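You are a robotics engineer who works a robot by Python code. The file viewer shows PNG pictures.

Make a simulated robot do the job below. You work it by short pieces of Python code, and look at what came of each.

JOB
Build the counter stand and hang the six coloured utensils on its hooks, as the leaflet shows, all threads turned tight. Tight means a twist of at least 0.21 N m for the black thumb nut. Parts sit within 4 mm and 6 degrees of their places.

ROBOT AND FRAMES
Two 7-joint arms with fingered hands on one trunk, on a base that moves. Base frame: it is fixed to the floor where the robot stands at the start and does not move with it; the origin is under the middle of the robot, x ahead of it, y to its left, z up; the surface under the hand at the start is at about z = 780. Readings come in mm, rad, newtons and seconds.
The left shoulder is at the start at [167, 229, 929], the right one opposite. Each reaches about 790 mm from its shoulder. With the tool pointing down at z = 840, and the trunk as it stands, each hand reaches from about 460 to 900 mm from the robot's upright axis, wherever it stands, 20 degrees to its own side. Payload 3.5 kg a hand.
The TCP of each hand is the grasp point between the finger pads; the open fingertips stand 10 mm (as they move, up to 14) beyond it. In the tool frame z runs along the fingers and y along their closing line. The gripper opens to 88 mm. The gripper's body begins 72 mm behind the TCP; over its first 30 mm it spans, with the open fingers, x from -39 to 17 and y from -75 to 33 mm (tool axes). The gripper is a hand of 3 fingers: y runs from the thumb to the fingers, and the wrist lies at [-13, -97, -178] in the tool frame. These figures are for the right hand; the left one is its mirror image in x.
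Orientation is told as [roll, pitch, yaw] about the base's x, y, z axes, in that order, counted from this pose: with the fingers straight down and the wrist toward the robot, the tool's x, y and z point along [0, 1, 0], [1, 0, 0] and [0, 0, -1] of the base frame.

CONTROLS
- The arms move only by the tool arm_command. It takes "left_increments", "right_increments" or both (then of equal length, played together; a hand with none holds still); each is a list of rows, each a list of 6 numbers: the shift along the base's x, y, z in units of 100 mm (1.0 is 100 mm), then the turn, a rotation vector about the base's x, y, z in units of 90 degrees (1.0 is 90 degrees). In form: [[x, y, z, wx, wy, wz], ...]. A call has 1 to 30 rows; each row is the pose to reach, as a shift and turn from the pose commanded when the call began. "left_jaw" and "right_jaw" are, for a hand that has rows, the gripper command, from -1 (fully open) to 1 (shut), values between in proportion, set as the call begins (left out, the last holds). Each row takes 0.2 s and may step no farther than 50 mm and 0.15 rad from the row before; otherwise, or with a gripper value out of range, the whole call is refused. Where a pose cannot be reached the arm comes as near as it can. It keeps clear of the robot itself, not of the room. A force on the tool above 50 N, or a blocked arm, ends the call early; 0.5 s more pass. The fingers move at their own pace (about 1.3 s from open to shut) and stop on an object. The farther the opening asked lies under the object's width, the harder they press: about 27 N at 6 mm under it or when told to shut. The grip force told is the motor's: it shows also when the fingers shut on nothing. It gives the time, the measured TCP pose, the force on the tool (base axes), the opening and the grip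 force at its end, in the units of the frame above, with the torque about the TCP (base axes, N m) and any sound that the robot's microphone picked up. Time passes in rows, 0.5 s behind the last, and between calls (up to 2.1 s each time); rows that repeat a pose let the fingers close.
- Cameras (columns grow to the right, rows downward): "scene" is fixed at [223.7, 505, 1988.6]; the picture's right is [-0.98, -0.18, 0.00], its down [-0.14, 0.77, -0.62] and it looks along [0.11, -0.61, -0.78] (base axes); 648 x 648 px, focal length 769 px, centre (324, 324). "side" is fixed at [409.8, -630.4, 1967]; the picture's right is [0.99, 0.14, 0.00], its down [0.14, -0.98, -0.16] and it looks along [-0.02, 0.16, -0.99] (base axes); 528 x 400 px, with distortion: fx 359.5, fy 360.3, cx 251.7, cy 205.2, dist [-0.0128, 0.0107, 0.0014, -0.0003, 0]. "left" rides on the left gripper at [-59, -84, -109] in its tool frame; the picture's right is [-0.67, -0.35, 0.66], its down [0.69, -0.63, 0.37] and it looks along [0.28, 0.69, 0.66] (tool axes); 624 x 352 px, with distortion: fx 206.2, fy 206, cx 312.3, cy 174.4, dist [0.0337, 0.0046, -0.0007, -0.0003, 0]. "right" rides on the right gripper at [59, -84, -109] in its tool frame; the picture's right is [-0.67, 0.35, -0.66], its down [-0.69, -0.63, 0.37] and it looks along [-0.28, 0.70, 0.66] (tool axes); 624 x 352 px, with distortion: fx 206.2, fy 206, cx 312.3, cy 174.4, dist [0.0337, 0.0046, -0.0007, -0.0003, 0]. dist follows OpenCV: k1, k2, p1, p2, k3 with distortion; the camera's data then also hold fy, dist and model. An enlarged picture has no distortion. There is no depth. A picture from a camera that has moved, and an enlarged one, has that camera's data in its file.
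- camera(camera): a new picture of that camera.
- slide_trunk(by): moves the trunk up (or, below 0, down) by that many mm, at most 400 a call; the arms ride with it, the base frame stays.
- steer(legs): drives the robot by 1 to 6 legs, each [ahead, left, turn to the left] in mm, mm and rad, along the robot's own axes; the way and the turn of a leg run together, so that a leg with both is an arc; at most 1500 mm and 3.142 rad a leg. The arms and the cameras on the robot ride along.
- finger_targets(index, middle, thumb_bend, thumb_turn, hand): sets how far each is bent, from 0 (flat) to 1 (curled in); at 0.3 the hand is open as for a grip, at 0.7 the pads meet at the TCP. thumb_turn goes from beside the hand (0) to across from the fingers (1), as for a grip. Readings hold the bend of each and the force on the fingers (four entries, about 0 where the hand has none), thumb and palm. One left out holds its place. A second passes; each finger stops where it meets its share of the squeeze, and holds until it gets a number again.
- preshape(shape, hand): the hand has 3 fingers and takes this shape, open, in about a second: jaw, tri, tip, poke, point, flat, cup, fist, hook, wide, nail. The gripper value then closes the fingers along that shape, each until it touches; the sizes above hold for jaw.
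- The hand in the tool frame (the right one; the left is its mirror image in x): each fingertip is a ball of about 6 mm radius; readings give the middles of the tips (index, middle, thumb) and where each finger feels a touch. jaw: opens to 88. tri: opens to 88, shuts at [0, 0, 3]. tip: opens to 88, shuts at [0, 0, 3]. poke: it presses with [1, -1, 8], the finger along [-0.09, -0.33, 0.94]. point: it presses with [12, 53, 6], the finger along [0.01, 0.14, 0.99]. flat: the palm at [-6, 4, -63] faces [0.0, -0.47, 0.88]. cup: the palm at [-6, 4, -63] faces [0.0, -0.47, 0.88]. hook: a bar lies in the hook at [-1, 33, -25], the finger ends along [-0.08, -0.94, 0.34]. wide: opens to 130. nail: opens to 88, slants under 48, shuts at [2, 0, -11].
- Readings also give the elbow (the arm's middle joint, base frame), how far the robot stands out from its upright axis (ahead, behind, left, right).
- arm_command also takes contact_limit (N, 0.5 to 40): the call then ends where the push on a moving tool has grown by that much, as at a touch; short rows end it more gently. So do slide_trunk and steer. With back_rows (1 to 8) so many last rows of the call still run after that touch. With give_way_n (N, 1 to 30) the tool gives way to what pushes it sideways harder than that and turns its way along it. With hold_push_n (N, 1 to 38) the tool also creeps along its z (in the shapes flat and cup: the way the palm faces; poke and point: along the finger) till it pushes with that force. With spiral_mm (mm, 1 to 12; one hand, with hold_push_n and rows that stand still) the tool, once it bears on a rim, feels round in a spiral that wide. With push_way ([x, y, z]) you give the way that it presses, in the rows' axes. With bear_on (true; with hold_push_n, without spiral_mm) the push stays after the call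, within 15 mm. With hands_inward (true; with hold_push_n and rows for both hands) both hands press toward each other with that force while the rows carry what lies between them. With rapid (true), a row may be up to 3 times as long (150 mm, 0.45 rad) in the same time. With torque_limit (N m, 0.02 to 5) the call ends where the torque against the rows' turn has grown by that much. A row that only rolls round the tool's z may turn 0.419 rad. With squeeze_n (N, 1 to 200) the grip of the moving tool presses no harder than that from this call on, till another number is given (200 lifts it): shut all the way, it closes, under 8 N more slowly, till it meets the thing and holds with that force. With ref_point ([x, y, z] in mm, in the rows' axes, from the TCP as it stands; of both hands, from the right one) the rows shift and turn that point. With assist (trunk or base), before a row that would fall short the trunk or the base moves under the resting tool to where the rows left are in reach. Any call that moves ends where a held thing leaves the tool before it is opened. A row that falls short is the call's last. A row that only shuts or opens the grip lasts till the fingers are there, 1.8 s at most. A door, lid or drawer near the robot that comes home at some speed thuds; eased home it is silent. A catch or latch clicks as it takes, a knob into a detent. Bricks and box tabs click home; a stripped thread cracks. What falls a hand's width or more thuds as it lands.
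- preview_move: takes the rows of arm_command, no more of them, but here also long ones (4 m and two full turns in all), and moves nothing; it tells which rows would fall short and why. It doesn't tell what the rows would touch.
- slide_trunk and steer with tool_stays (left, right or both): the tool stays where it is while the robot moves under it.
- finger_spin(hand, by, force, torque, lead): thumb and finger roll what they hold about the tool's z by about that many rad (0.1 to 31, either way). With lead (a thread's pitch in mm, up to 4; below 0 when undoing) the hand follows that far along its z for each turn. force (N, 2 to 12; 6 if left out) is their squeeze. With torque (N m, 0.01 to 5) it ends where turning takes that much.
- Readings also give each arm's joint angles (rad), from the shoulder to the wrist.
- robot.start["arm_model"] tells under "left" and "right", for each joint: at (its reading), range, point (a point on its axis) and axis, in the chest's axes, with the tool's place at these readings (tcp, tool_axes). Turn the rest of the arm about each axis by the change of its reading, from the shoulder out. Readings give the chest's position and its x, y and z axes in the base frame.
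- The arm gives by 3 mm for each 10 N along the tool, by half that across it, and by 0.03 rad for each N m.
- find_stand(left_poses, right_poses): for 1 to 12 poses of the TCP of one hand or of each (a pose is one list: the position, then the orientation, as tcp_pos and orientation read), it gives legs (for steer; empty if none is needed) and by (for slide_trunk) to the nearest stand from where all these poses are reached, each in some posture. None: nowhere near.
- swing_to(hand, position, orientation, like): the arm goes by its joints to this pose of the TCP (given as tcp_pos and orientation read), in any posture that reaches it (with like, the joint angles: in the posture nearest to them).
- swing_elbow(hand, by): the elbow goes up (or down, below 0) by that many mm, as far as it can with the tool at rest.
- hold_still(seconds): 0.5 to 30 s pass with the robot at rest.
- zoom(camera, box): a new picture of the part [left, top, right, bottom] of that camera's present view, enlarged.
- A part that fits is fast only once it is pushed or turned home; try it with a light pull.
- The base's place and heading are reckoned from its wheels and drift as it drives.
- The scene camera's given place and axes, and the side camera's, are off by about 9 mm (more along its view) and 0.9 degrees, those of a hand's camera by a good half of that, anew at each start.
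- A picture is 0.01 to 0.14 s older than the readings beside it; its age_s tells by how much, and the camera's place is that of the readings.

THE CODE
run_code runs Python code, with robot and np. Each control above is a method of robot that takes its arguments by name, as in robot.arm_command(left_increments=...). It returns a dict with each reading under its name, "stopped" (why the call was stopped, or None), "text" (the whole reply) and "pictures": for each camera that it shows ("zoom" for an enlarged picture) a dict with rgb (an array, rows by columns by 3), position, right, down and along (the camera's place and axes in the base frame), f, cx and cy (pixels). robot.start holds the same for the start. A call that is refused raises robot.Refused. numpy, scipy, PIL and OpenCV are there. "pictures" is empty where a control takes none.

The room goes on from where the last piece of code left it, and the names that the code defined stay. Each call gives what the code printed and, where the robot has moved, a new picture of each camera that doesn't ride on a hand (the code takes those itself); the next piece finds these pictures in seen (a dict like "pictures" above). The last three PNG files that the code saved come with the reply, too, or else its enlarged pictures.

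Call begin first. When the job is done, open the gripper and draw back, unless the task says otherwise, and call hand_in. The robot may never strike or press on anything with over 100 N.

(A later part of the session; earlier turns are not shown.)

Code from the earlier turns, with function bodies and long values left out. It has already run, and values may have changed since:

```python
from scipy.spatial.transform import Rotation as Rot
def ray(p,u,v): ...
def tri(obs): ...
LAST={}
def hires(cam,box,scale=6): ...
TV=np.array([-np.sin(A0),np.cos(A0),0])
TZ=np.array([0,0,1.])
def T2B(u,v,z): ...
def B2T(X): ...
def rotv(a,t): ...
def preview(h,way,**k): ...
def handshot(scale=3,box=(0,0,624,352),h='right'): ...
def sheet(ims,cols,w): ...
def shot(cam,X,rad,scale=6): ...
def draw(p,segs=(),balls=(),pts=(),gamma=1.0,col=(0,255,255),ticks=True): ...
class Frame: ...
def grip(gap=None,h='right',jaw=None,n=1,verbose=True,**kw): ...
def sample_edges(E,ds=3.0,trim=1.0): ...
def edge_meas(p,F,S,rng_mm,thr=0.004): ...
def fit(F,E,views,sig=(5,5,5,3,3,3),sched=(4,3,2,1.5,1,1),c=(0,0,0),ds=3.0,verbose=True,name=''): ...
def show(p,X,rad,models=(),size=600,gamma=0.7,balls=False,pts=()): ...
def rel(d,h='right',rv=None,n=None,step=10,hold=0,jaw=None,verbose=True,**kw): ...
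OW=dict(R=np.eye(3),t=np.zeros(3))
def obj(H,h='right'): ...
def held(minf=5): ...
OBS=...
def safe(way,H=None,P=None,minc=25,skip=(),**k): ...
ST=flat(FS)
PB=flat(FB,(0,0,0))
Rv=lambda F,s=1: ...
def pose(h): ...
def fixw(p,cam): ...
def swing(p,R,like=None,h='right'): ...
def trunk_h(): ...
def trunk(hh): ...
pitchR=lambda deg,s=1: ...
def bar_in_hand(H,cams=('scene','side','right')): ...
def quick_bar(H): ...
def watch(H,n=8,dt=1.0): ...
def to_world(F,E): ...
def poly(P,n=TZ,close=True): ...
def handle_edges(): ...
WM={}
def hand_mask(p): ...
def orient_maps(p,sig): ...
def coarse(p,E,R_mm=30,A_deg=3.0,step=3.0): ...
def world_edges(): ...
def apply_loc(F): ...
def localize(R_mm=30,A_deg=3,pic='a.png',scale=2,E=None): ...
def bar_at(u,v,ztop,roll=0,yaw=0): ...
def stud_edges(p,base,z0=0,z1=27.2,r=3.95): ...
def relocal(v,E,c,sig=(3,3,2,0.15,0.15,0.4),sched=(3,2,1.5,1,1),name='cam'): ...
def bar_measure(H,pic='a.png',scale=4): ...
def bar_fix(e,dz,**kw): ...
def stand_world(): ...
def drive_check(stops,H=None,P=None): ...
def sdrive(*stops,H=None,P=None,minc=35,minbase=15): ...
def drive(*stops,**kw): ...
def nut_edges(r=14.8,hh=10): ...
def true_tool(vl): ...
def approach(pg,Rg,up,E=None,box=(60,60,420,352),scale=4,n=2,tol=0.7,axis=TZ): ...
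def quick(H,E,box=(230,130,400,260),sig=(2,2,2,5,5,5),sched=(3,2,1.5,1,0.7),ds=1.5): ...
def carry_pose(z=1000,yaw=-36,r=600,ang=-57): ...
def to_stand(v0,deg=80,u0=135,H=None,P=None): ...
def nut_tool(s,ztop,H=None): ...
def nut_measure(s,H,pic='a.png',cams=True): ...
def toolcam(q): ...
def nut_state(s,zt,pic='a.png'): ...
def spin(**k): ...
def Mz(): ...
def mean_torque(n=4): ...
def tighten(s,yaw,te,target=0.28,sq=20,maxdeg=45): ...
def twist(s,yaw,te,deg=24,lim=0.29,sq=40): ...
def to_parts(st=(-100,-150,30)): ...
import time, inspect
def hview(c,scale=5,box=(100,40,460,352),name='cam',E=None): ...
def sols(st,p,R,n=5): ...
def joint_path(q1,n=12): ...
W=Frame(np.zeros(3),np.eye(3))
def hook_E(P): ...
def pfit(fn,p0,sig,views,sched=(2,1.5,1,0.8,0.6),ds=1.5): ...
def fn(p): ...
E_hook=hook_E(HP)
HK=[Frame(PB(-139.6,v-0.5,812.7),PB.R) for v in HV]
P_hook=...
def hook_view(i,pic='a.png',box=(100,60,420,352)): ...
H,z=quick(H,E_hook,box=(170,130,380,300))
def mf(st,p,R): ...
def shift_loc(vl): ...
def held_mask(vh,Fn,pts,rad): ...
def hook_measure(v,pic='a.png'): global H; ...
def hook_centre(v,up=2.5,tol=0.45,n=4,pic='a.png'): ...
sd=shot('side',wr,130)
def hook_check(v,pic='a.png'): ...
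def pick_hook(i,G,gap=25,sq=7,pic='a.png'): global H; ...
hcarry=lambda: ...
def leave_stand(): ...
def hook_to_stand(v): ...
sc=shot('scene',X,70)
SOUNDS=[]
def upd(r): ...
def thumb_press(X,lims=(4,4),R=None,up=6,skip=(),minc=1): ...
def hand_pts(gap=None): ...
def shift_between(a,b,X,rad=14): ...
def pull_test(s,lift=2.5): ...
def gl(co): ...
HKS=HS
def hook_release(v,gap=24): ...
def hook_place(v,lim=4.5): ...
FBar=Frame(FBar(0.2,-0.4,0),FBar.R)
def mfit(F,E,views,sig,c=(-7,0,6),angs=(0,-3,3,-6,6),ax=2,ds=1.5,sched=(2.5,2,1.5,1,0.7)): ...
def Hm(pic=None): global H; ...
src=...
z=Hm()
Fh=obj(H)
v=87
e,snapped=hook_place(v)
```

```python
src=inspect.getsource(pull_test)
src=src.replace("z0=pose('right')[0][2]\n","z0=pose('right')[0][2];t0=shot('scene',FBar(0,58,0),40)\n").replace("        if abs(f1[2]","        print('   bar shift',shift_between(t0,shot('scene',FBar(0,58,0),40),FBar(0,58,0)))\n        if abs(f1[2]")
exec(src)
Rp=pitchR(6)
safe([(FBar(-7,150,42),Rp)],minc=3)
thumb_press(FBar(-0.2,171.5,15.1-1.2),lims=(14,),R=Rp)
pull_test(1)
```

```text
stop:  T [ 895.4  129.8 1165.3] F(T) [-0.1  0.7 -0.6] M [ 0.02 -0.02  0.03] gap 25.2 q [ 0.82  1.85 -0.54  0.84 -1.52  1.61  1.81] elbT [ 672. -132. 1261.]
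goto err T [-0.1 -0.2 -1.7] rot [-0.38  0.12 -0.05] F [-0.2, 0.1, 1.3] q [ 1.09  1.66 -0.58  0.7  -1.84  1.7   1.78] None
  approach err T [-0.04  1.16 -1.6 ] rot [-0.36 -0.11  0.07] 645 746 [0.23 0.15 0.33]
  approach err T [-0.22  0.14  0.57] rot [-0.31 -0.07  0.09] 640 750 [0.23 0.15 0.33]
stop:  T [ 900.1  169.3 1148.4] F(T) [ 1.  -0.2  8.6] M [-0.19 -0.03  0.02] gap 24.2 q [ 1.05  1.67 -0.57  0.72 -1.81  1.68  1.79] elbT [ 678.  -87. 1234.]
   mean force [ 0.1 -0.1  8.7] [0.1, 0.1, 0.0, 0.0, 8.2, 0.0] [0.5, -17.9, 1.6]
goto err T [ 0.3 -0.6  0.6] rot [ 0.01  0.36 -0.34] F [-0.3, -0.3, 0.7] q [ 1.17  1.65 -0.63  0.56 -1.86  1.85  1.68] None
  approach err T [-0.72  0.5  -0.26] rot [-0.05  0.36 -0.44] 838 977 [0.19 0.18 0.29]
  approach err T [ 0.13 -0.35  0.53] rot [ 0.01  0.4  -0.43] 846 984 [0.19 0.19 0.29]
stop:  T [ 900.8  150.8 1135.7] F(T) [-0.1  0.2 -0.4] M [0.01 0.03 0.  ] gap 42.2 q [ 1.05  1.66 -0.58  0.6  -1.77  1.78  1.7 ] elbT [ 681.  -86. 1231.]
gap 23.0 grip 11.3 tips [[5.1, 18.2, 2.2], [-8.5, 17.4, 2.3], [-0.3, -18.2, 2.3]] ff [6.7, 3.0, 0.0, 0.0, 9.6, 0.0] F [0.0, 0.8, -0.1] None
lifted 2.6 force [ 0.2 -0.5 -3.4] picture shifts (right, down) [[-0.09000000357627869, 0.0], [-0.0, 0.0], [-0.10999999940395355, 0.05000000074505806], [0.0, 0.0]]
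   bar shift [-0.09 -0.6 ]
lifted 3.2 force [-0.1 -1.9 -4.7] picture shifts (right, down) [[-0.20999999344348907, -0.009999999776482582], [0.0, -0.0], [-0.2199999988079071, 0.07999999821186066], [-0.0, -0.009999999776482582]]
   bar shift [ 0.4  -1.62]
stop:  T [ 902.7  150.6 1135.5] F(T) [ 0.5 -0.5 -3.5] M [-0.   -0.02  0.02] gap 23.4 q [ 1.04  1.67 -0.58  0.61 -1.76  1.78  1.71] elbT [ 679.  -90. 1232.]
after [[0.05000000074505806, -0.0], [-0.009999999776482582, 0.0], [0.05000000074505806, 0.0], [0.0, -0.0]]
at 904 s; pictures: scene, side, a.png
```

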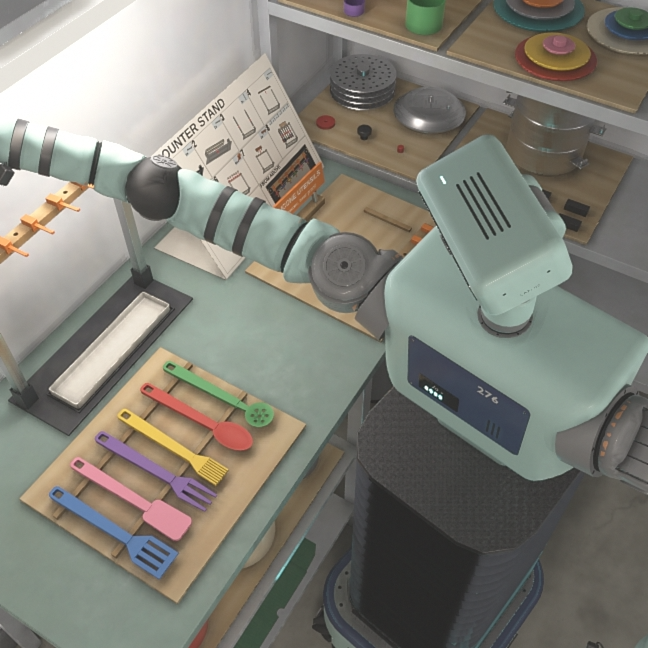

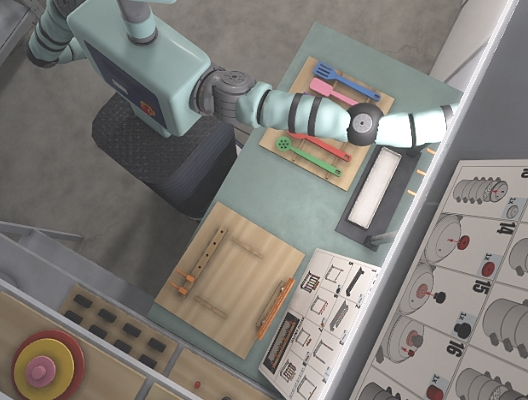

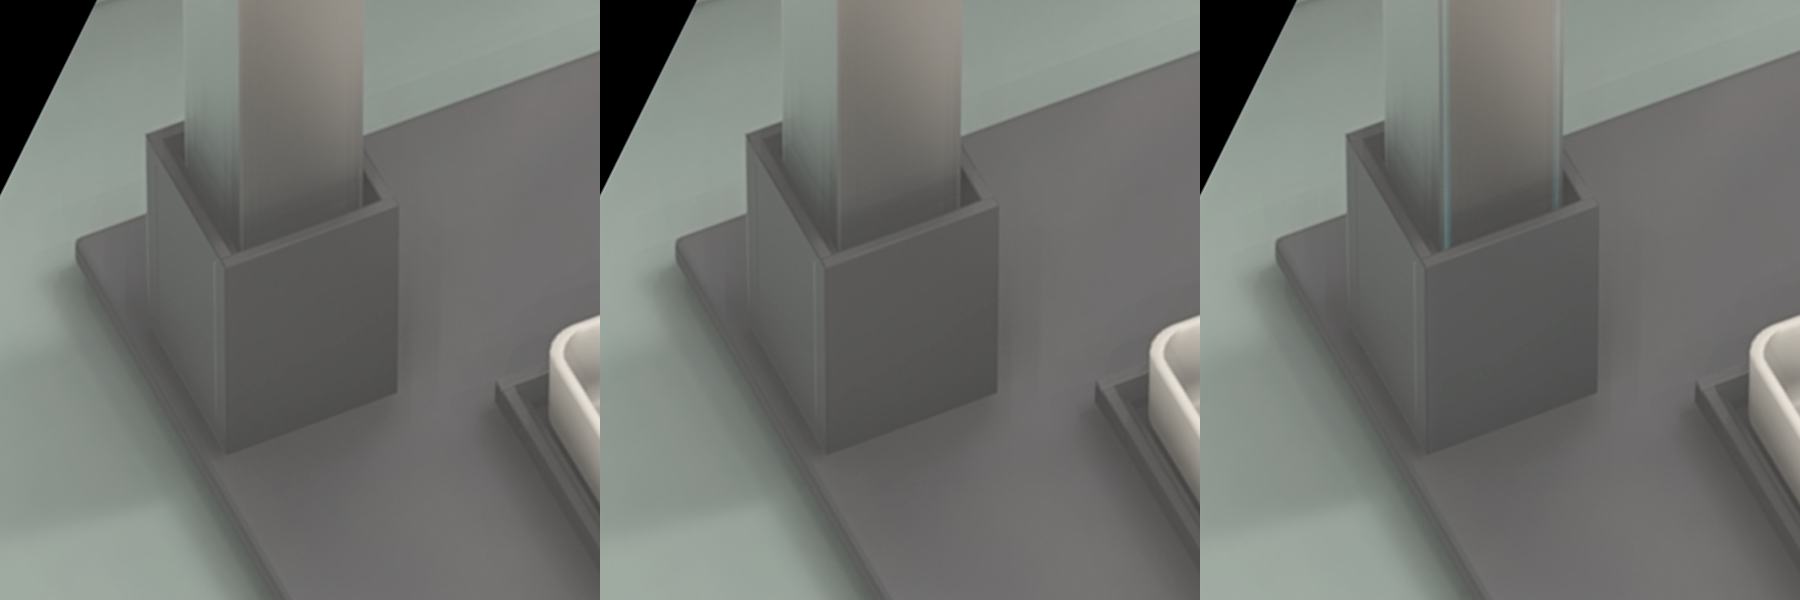

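```python
def firm_press(X,forces=(12,18,25),R=None,skip=()):
    t=np.array(LAST['right_fingertips'][2]);pg=X+TZ*6.5-R@t
    safe([(pg+TZ*14,R)],minc=1,skip=skip,step=20,verbose=False)
    d,vl=approach(pg,R,5,box=(100,60,420,352),n=2,tol=0.6)
    t0=shot('scene',FBar(0,58,0),40) if X@TV>0 else shot('scene',FBar(0,-58,0),40);Xb=FBar(0,58*np.sign(X@TV),0)
    rel(-TZ*8,step=0.8,contact_limit=3,verbose=False);n0=len(SOUNDS)
    for F_ in forces:
        r=rel(np.zeros(3),n=8,hold_push_n=F_,push_way=-TZ,verbose=False)
        print('  push',F_,'force',B2T(OW['R']@np.array(r['right_wrist_force'])).round(1),r['right_finger forces'],r['right_fingertips'][2],B2T(pose('right')[0]).round(1),r['stopped'],'bar',shift_between(t0,shot('scene',Xb,40),Xb))
        if len(SOUNDS)>n0 or r['stopped']: break
    rel(TZ*22,step=4,verbose=False);print('  after: bar',shift_between(t0,shot('scene',Xb,40),Xb))
grip(25,n=3,verbose=False)
firm_press(FBar(-0.3,171.5,15.1-1.2),R=pitchR(4))
show(shot('scene',FBar(0,40,0),70),FBar(0,40,0),60).save('a.png')
```

```text
goto err T [ 1.1 -1.9 -0.7] rot [-0.19 -0.19  0.06] F [0.1, 0.5, 0.5] q [ 1.15  1.64 -0.61  0.63 -1.86  1.75  1.73] None
  approach err T [ 0.04 -1.32 -0.26] rot [-0.1  -0.18  0.16] 668 782 [0.21 0.16 0.31]
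  approach err T [0.09 0.35 0.5 ] rot [-0.07 -0.15  0.22] 656 770 [0.21 0.16 0.32]
  push 12 force [ 1.5  1.  12.5] [0.0, 0.0, 0.1, 0.0, 12.1, 0.0] [-0.8, -18.6, 1.7] [ 899.2  169.5 1147.2] None bar [0.63 0.63]
  push 18 force [ 1.5  2.5 18.4] [0.0, 0.0, 0.0, 0.0, 19.0, 0.0] [-1.0, -18.7, 2.8] [ 896.5  169.3 1147.6] None bar [1.49 1.33]
  push 25 force [ 1.8  3.5 24.9] [0.1, 0.0, 0.0, 0.0, 27.8, 0.0] [-0.9, -17.7, 2.2] [ 896.4  168.5 1147.8] None bar [2.07 1.79]
  after: bar [-0.02 -0.06]
at 917 s; pictures: scene, side, a.png
```

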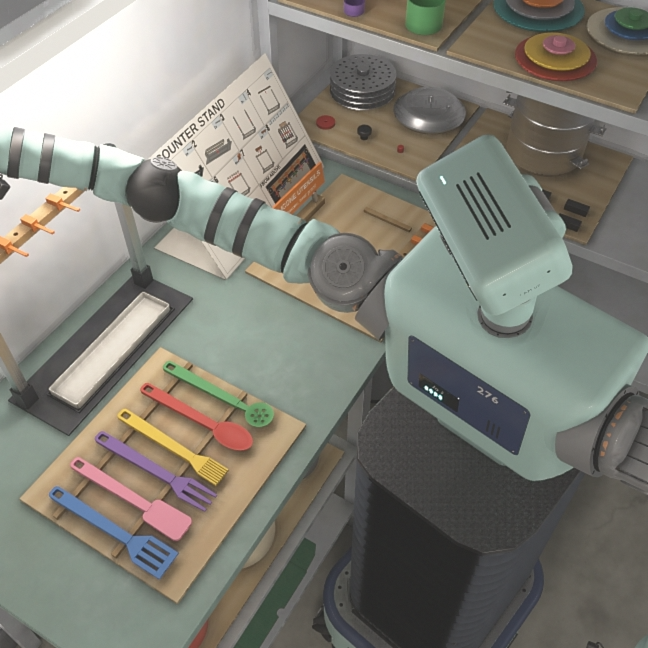

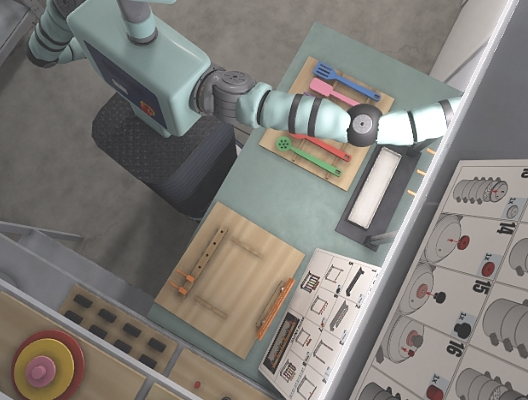

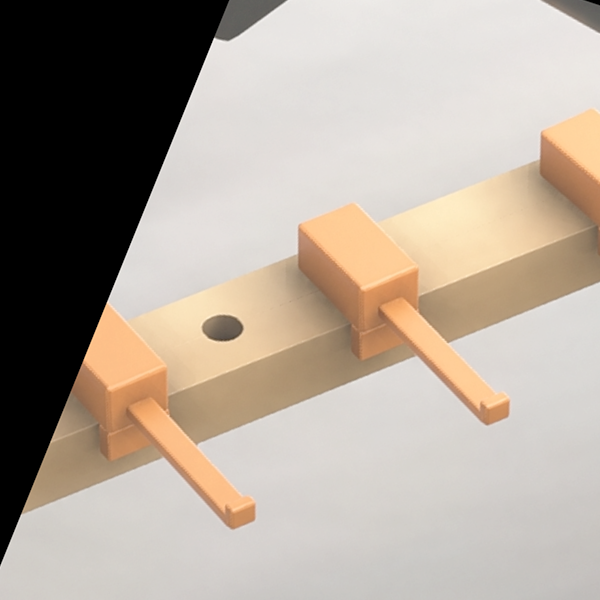

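```python
safe([(FBar(-7,120,42),Rv(ST))],minc=3,verbose=False)
leave_stand();to_parts()
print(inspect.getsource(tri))
sc=hires('scene',[260,0,648,300],4);sd=hires('side',[0,200,300,400],4)
def box_line(v_,z_,ur=(-100,950)): return [(T2B(u_,v_,z_),T2B(u_+50,v_,z_)) for u_ in range(ur[0],ur[1],50)]
draw(sc,gamma=0.8).save('a.png');draw(sd,gamma=0.8).save('b.png')
```

```text
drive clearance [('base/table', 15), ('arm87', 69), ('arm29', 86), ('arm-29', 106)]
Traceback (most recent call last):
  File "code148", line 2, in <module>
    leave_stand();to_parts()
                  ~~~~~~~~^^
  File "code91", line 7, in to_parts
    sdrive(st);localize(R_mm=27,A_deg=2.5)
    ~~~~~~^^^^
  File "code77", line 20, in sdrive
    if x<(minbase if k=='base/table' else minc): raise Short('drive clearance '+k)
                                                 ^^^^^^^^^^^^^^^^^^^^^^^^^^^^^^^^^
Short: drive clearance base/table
at 920 s; pictures: scene, side
```

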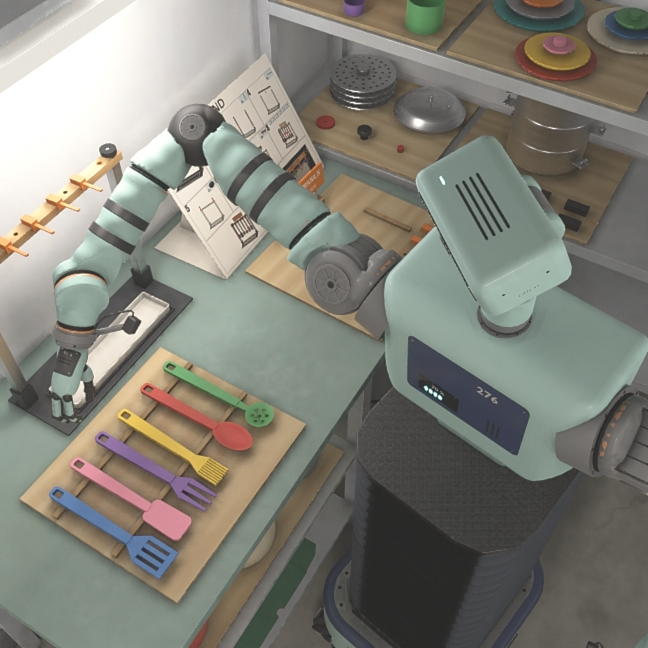

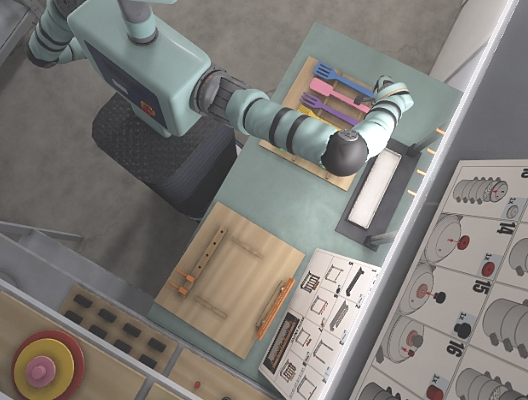

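```python
def to_parts(st=(-100,-150,30)):
    sdrive(st,minbase=8);localize(R_mm=27,A_deg=2.5)
to_parts()
sc=hires('scene',[260,0,648,300],4);sd=hires('side',[0,200,300,400],4)
draw(sc,gamma=0.8).save('a.png');draw(sd,gamma=0.8).save('b.png')
```

```text
drive clearance [('base/table', 15), ('arm87', 69), ('arm29', 86), ('arm-29', 106)]
drive None [-107.4 -153.2   28.9] [459.0, 256.0, 463.0, 602.0]
localize: peak 1.6, inliers 1898/2288, dz 0.4, sd [0.08 0.05 0.01] hand moved by [3.6 0.7 0. ] turn -0.15 base [-103.3 -151.    30.4]
at 924 s; pictures: scene, side, a.png, b.png
```

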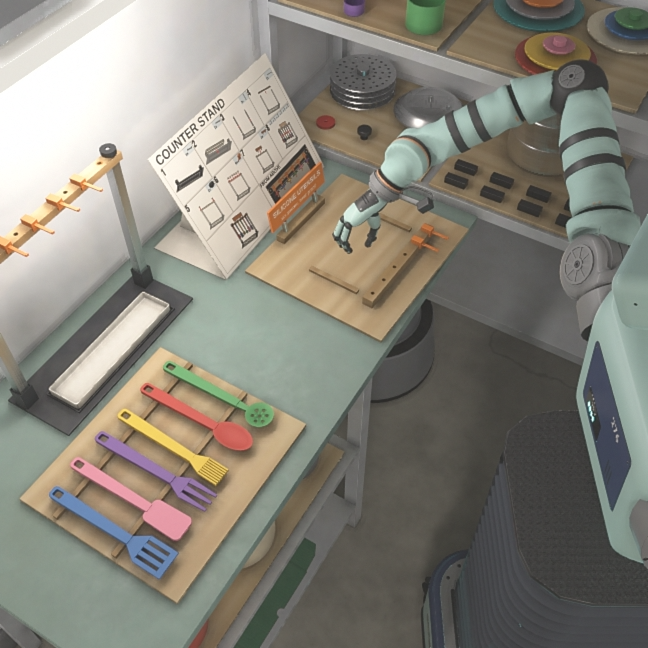

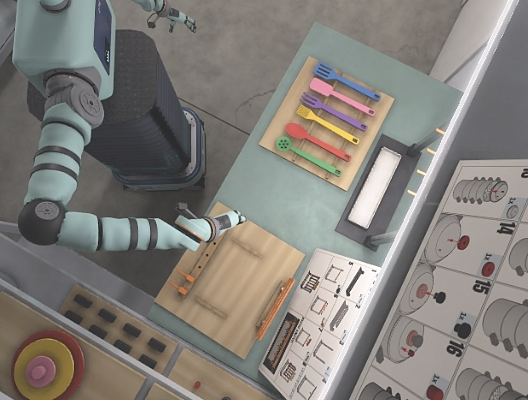

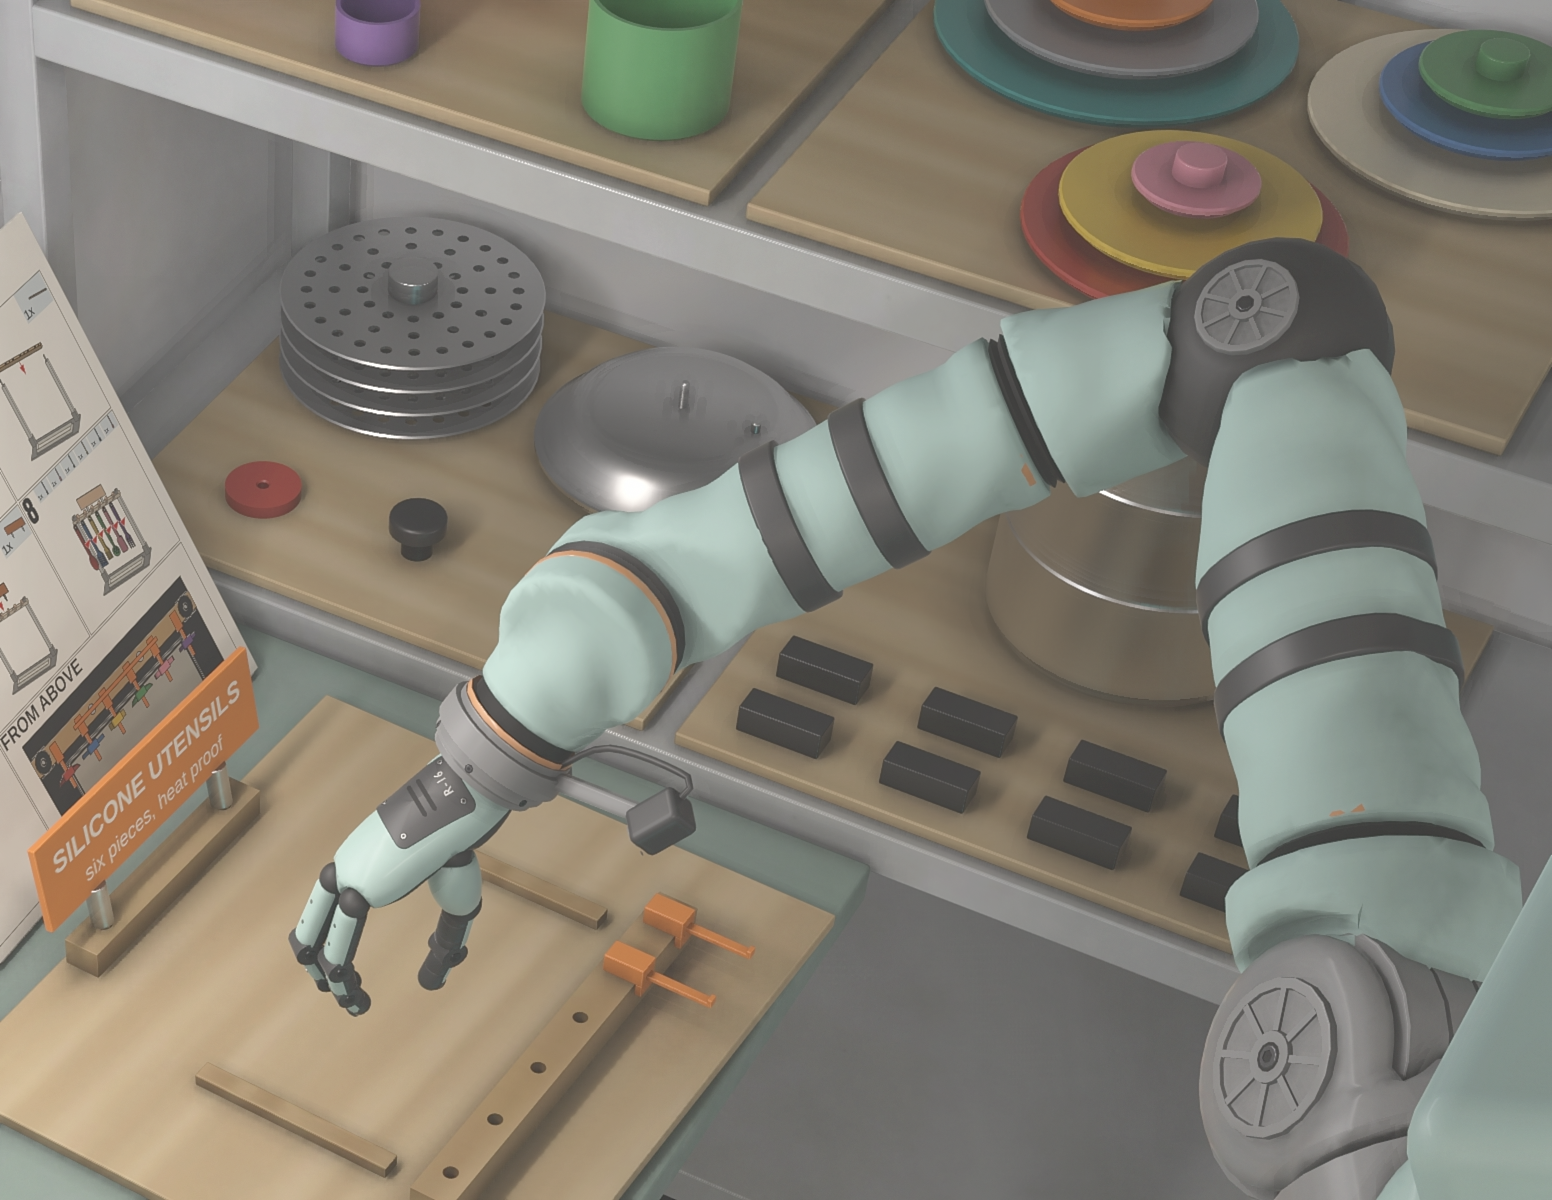

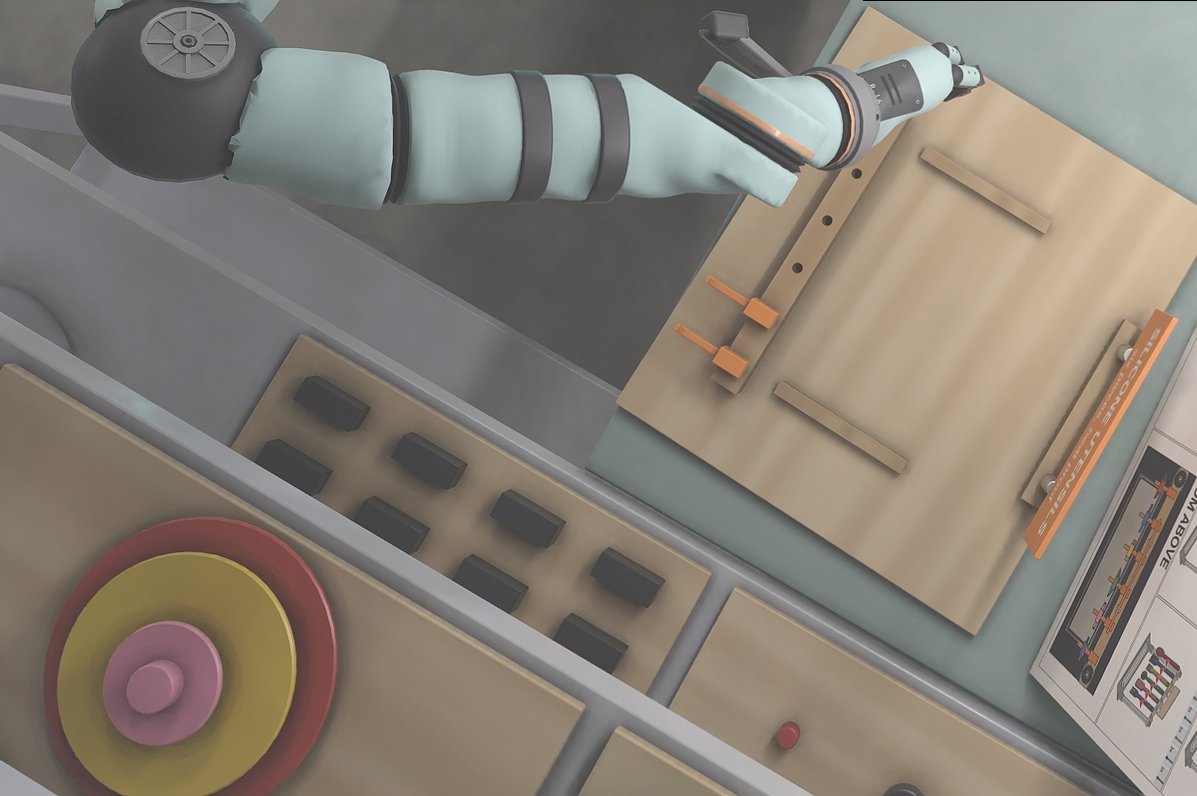

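```python
scw,sdw=fixw(sc,'scene'),fixw(sd,'side')
for a,b in[((750,207),(585,705)),((712,195),(620,728)),((678,737),(710,573))]:
    X,res=tri([(scw,*a),(sdw,*b)]);print(B2T(X).round(0),res)
def on_z(p,u_,v_,z_):
    o,w=ray(p,u_,v_);return B2T(o+w*(z_-o[2])/w[2]).round(0)
Xu=tri([(scw,750,207),(sdw,585,705)])[0];Xl=tri([(scw,678,737),(sdw,710,573)])[0]
print('upper beam top edge',on_z(sdw,0,313,Xu[2]-10),on_z(sdw,850,796,Xu[2]-10),'lower',on_z(sdw,0,132,Xl[2]-10),on_z(sdw,1140,796,Xl[2]-10))
Xb=on_z(sdw,0,313,Xu[2]-10);o,w=ray(scw,750,288);print('upper beam lower edge',B2T(o+w*(Xb[1]-o@TV)/(w@TV)).round(0))
for i in(4,5):
    pg=HK[i](-34.5,0,7.3);print(i,'wrist',B2T(pg+Rv(PB)@np.array([-13,-97,-178.])).round(0),'cam',B2T(pg+Rv(PB)@np.array([59,-84,-109.])).round(0))
```

```text
[ 524. -758. 1148.] [1.3, 1.3]
[ 546. -760. 1147.] [1.9, 1.9]
[ 523. -760.  807.] [0.2, 0.2]
upper beam top edge [ 121. -743. 1138.] [ 673. -731. 1138.] lower [-166. -747.  797.] [ 892. -744.  797.]
upper beam lower edge [ 511. -743. 1116.]
4 wrist [ 438. -666.  997.] cam [ 366. -650.  928.]
5 wrist [ 435. -710.  997.] cam [ 364. -693.  928.]
at 924 s; pictures: none, as the robot has not moved
```

```python
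RACK0=OBS['rack'];FT_=RACK0[0]
OBS['rack']=(FT_,(-400,-1200,1105),(1000,-738,1800));OBS['rack_lo']=(FT_,(-400,-1200,0),(1000,-742,835));OBS['rack_in']=(FT_,(-400,-1200,0),(1000,-800,1800))
OBS['hooks']=(PB,(-196,-118,790),(-128,-58,825))
def hook_down(i,G,gap=20):
    pg=HK[i](*G);Rg=Rv(PB)
    grip(gap,n=3,verbose=False)
    safe([(pg+TZ*45+PB.v*70,Rg),(pg+TZ*30,Rg)],minc=8,verbose=False)
    d,vl=approach(pg,Rg,18,tol=0.6);shift_loc(vl)
    r=rel(d-TZ*17.5,step=3,contact_limit=2,hold=1);assert not r['stopped']
    for k in range(4):
        Fh,pt,Rt=hook_view(i,pic='a.png');d=Fh(*G)-pt
        if np.abs(d).max()<0.45 or k==3: break
        rel(d,n=1,hold=1,verbose=False)
    return Fh,pt,Rt
G_arm=np.array([-34.8,0.3,7.5])
Fh,pt,Rt=hook_down(4,G_arm)
```

```text
goto err T [-1.7 -1.6  0.8] rot [-0.35 -0.09  0.07] F [0.7, 1.0, -0.4] q [ 0.46  1.79 -1.47  1.16 -0.32  1.31  0.44] None
  approach err T [-1.1  -1.87  0.07] rot [-0.25  0.    0.05] 908 1060 [0.11 0.1  0.18]
  approach err T [ 0.48 -0.29  0.66] rot [-0.25 -0.07  0.04] 934 1078 [0.11 0.1  0.18]
   base shifted [-0.6  0.1  0. ]
stop:  T [ 429.3 -568.8  819.3] F(T) [ 0.7  0.2 -1. ] M [-0.01  0.02  0.  ] gap 19.5 q [ 0.45  1.74 -1.46  1.12 -0.31  1.3   0.44] elbT [ 247. -564. 1192.]
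hook moved [ 0.34 -0.07  0.   -0.    0.01  0.1 ] 32 33 tool in hook [-34.89   0.7    7.84] tips [[-39.4, 16.1, 4.4], [-25.5, 16.6, 4.8], [-34.8, -15.2, 5.2]]
at 930 s; pictures: scene, side, a.png
```

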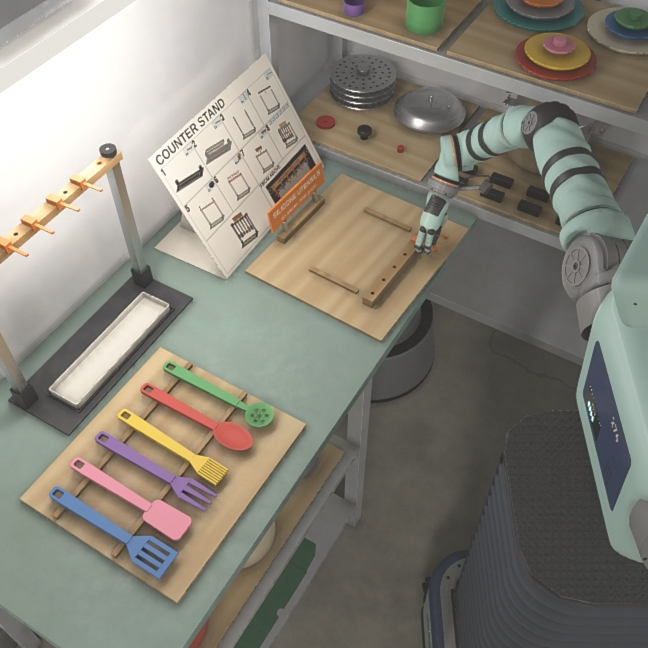

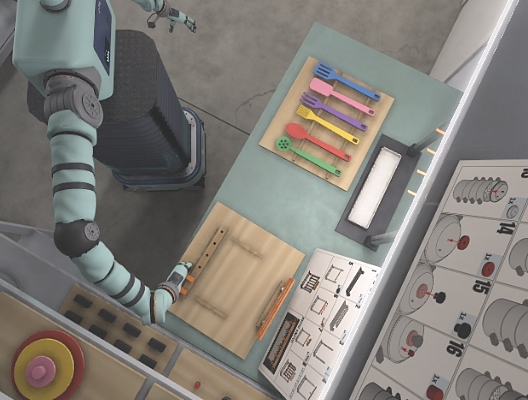

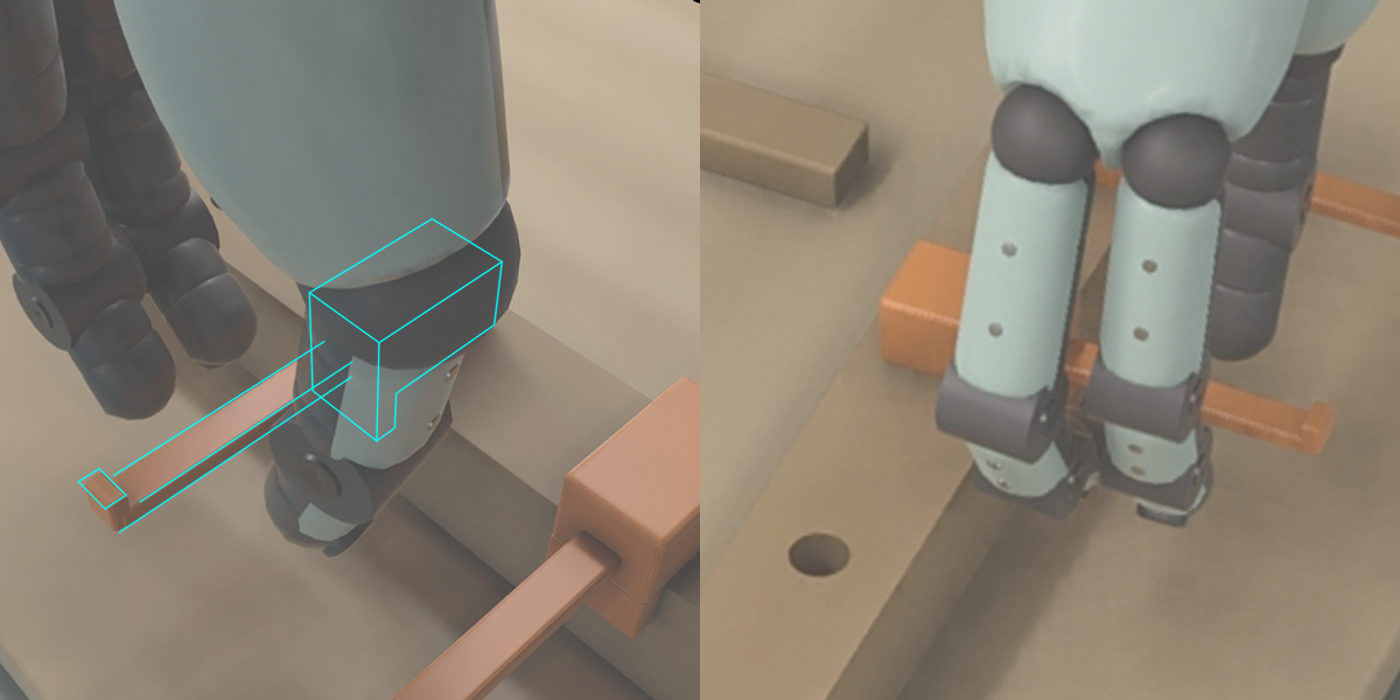

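```python
def ball_mask(view,pt,Rt,extra=0.8):
    "hide what the fingers cover, from a sphere chain of the hand"
    t=np.array(LAST['right_fingertips']);ch=[]
    def seg(a,b,ra,rb,n=6): ch.extend([np.r_[a+(b-a)*k,ra+(rb-ra)*k] for k in np.linspace(0,1,n)])
    for j,x1,x2 in((0,5,8),(1,-9,-14)):
        dip=np.array([x1,t[j,1]+14,-7.]);pip=np.array([x2,t[j,1]*0.6+(24 if j==0 else 31),-30.]);seg(t[j],dip,6,7.5,4);seg(dip,pip,7.5,7.5);seg(pip,np.array([-5 if j==0 else -16,25,-68.]),7.5,12)
    a=np.array([0,t[2,1]-4.4,-16.]);b=np.array([0,t[2,1]*0.5-19.5,-45.]);seg(t[2],a,6.5,8);seg(a,b,8,10.5);seg(b,np.array([5,-26,-65.]),10.5,15)
    C=np.array(ch);Q=pt+C[:,:3]@Rt.T;rad=C[:,3]+extra
    def occl(pp,X):
        a=X-pp['position'];L=np.linalg.norm(a,axis=1);a=a/L[:,None];b=Q-pp['position'];al=a@b.T
        return ((((b**2).sum(1)[None]-al**2)<rad**2)&(al<L[:,None]+1)).any(1)
    view['occl']=occl;return view
def local_edges(c,r=130):
    return [e for e in world_edges()+sum([to_world(F,E_hook) for F in HKS.values()],[]) if np.linalg.norm(np.cross(e[1]-e[0],c-e[0]))/np.linalg.norm(e[1]-e[0])<r]
def two_view(c,Eloc=None,sig=(1.5,1.5,1.5,4,4,4),pic='a.png',scene=True,angs=(0,-3,3)):
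    global H
    vh=hand_mask(fixw(handshot(5,(110,60,400,352)),'right'));held_mask(vh,obj(H),P_hook[::2],5)
    vl=relocal(vh,world_edges(),c,sig=(3,3,3,.2,.2,.4),sched=(4,3,2,1.5,1,1),name=None);pt,Rt=true_tool(vl);ball_mask(vl,pt,Rt);views=[vl]
    F0=Frame(pt+Rt@H.O,Rt@H.R)
    if scene:
        sv=ball_mask(shot('scene',c,95),pt,Rt,3);held_mask(sv,F0,P_hook[::2],4)
        sv=relocal(sv,Eloc or local_edges(c),c,sig=(2,2,2,.02,.02,.02),sched=(3,2,1.5,1,1),name=None);ball_mask(sv,pt,Rt,1.5);views.append(sv)
    Fn=mfit(F0,E_hook,views,sig,c=(-35,0,5),angs=angs);H0=H;H=Frame(Rt.T@(Fn.O-pt),Rt.T@Fn.R)
    print('   in hand',H.O.round(2),'turned',Rot.from_matrix(H0.R.T@H.R).as_rotvec(degrees=True).round(1),Fn.n,Fn.ntot,'sd',Fn.sd.round(2),'scene',sv['loc'].x[:3].round(1) if scene else '')
    if pic: sheet([show(q,Fn(-20,0,0),48,[(Fn,E_hook)]+([(W,local_edges(c))] if k==1 else []),gamma=0.8) for k,q in enumerate(views)]+[show(views[-1],Fn(-20,0,0),48,gamma=0.8)],len(views)+1,600).save(pic)
    return Fn,pt,Rt,views
grip(jaw=1,n=8,squeeze_n=8)
H=Frame(Rt.T@(Fh.O-pt),Rt.T@Fh.R);del WM['hook4']
Fn,pt,Rt,vs=two_view(HK[4].O,pic='b.png');print(HK[4].inv(Fn.O).round(2),Rot.from_matrix(PB.R.T@Fn.R).as_rotvec(degrees=True).round(1))
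assert held(3)
r=rel(TZ*18,step=2,contact_limit=3,hold=1);held(3)
Fn,pt,Rt,vs=two_view(HK[4].O);print(HK[4].inv(Fn.O).round(2),Rot.from_matrix(PB.R.T@Fn.R).as_rotvec(degrees=True).round(1))
```

```text
gap 1.7 grip 8.3 tips [[4.0, 8.4, 3.0], [-8.5, 8.0, 4.5], [0.5, -5.3, 1.7]] ff [4.6, 3.3, 0.1, 0.0, 7.5, 0.2] F [0.9, 0.4, 0.0] None
   in hand [-33.8   -1.85   6.86] turned [-1.  -0.1 -2.4] 123 134 sd [0.22 0.17 0.22 1.4  0.51 0.39] scene [-0.1  0.7  0.7]
[ 0.21 -0.74  0.28] [-0.8 -0.1 -2.1]
   ff [4.6, 3.3, 0.1, 0.0, 7.5, 0.2] [[4.0, 8.4, 3.0], [-8.5, 8.0, 4.5], [0.5, -5.3, 1.7]] 1.7 OK
stop:  T [ 428.6 -569.2  836.5] F(T) [ 0.2 -0.   0. ] M [-0.01  0.01 -0.02] gap 3.0 q [ 0.45  1.79 -1.46  1.16 -0.32  1.31  0.45] elbT [ 243. -568. 1209.]
   ff [4.6, 3.2, 0.1, 0.0, 7.6, 0.1] [[4.0, 8.4, 3.0], [-8.7, 6.9, 3.5], [-0.2, -7.1, 2.1]] 3.0 OK
   in hand [-33.11  -0.77   7.96] turned [-1.6  1.7  2.1] 119 131 sd [0.24 0.18 0.23 1.85 0.59 0.48] scene [-0.1  0.9  0.8]
[-0.55 -0.87 16.23] [-2.5  1.7 -0.1]
at 936 s; pictures: scene, side, b.png, a.png
```

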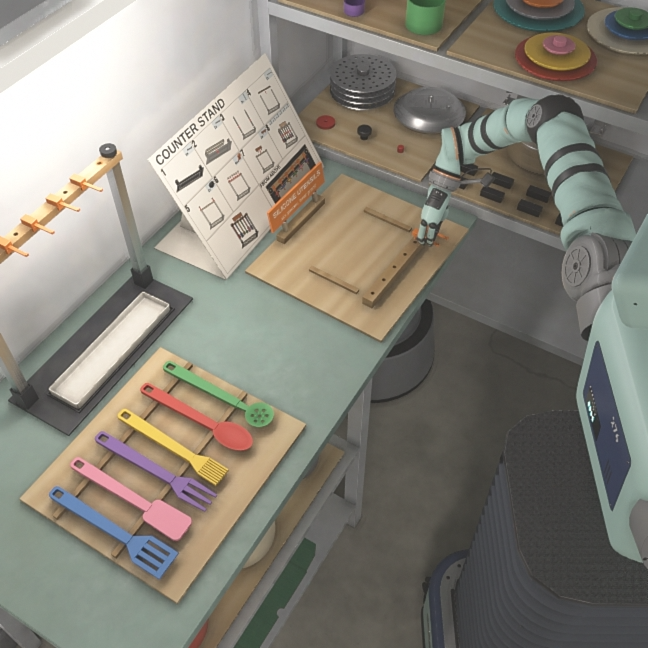

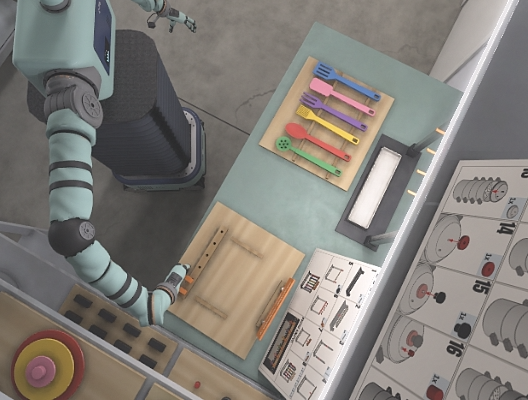

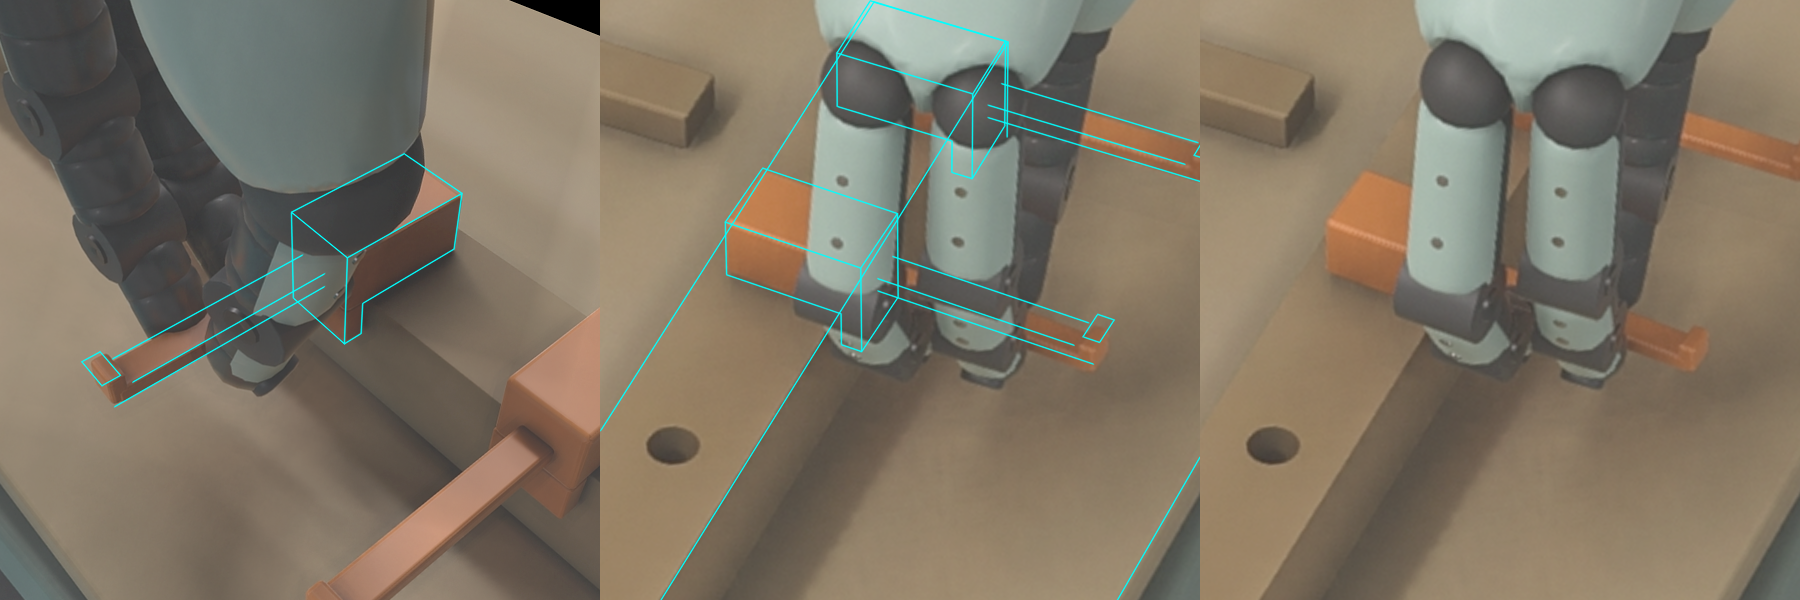

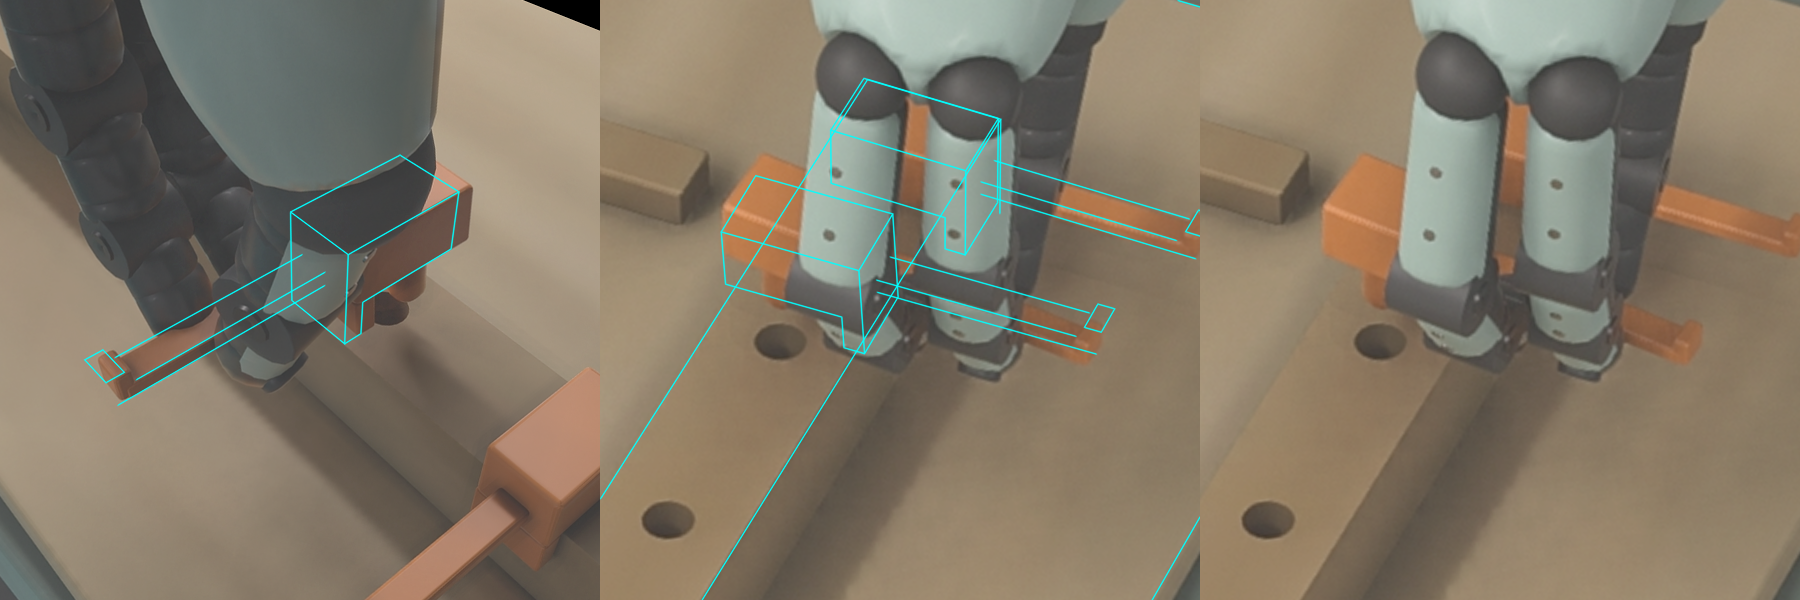

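```python
def peg_edges(F,cam):
    "outline of the peg as this camera sees it"
    c=F.inv(cam['position']);a=np.array([c[0],c[1],0]);a/=np.linalg.norm(a);b=np.array([-a[1],a[0],0]);Z=np.array([0,0,1.])
    return [(s*3.4*b-Z*1,s*3.4*b-Z*11.3,a,a) for s in(1,-1)]
def gfit(F,E,views,sig,c=(-35,0,5),grid=(0,-3.5,3.5),good=0.93):
    fs=[]
    for a in grid:
        for b in grid:
            Rr=rotv(F.R[:,2],np.radians(a))@rotv(F.R[:,1],np.radians(b));cw=F(*c);F0=Frame(cw+Rr@(F.O-cw),Rr@F.R)
            f=fit(F0,E,views,sig=sig,sched=(3,2.5,2,1.5,1,0.7),ds=1.2,c=c,verbose=False)
            f=fit(f,E,views,sig=sig,sched=(1.5,1,0.7,0.5),ds=1.2,c=c,verbose=False)
            S=sample_edges(E,1.2);ms=[edge_meas(p,f,S,0.5) for p in views];f.score=sum(float((np.minimum(m[4]/0.04,1)*np.exp(-(m[3]/0.25)**2)).sum()) for m in ms if len(m[0]));fs.append(f)
    fs.sort(key=lambda f:-f.score);print('   scores',[round(f.score) for f in fs]);return fs[0]
def two_view(c,sig=(1.5,1.5,1.5,4,4,4),pic='a.png',scene=True,grid=(0,-3.5,3.5)):
    global H
    vh=hand_mask(fixw(handshot(5,(110,60,400,352)),'right'));held_mask(vh,obj(H),P_hook[::2],5)
    vl=relocal(vh,world_edges(),c,sig=(3,3,3,.2,.2,.4),sched=(4,3,2,1.5,1,1),name=None);pt,Rt=true_tool(vl);ball_mask(vl,pt,Rt,-0.5);views=[vl]
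    F0=Frame(pt+Rt@H.O,Rt@H.R)
    if scene:
        sv=ball_mask(shot('scene',c,95),pt,Rt,3);held_mask(sv,F0,P_hook[::2],4)
        sv=relocal(sv,local_edges(c),c,sig=(2,2,2,.02,.02,.02),sched=(3,2,1.5,1,1),name=None);ball_mask(sv,pt,Rt,0);views.append(sv)
    E=E_hook+peg_edges(F0,vl)
    Fn=gfit(F0,E,views,sig,grid=grid);H0=H;H=Frame(Rt.T@(Fn.O-pt),Rt.T@Fn.R)
    print('   in hand',H.O.round(2),'turned',Rot.from_matrix(H0.R.T@H.R).as_rotvec(degrees=True).round(1),Fn.n,Fn.ntot,'sd',Fn.sd.round(2),'scene',sv['loc'].x[:3].round(1) if scene else '')
    if pic: sheet([show(q,Fn(-20,0,0),48,[(Fn,E)],gamma=0.8) for k,q in enumerate(views)]+[show(views[0],Fn(-20,0,0),48,gamma=0.8)],len(views)+1,600).save(pic)
    return Fn,pt,Rt,views
t_=time.time()
Fn,pt,Rt,vs=two_view(HK[4].O);print(HK[4].inv(Fn.O).round(2),Rot.from_matrix(PB.R.T@Fn.R).as_rotvec(degrees=True).round(1),time.time()-t_)
```

```text
scores [149, 145, 144, 133, 128, 128, 124, 119, 101]
   in hand [-34.43  -2.93   4.92] turned [ 0.1 -5.2 -4.1] 193 204 sd [0.15 0.13 0.16 1.08 0.37 0.29] scene [-0.1  0.9  0.8]
[ 0.77 -3.03 19.27] [-2.4 -3.5 -4. ] 15.505228757858276
at 936 s; pictures: a.png
```

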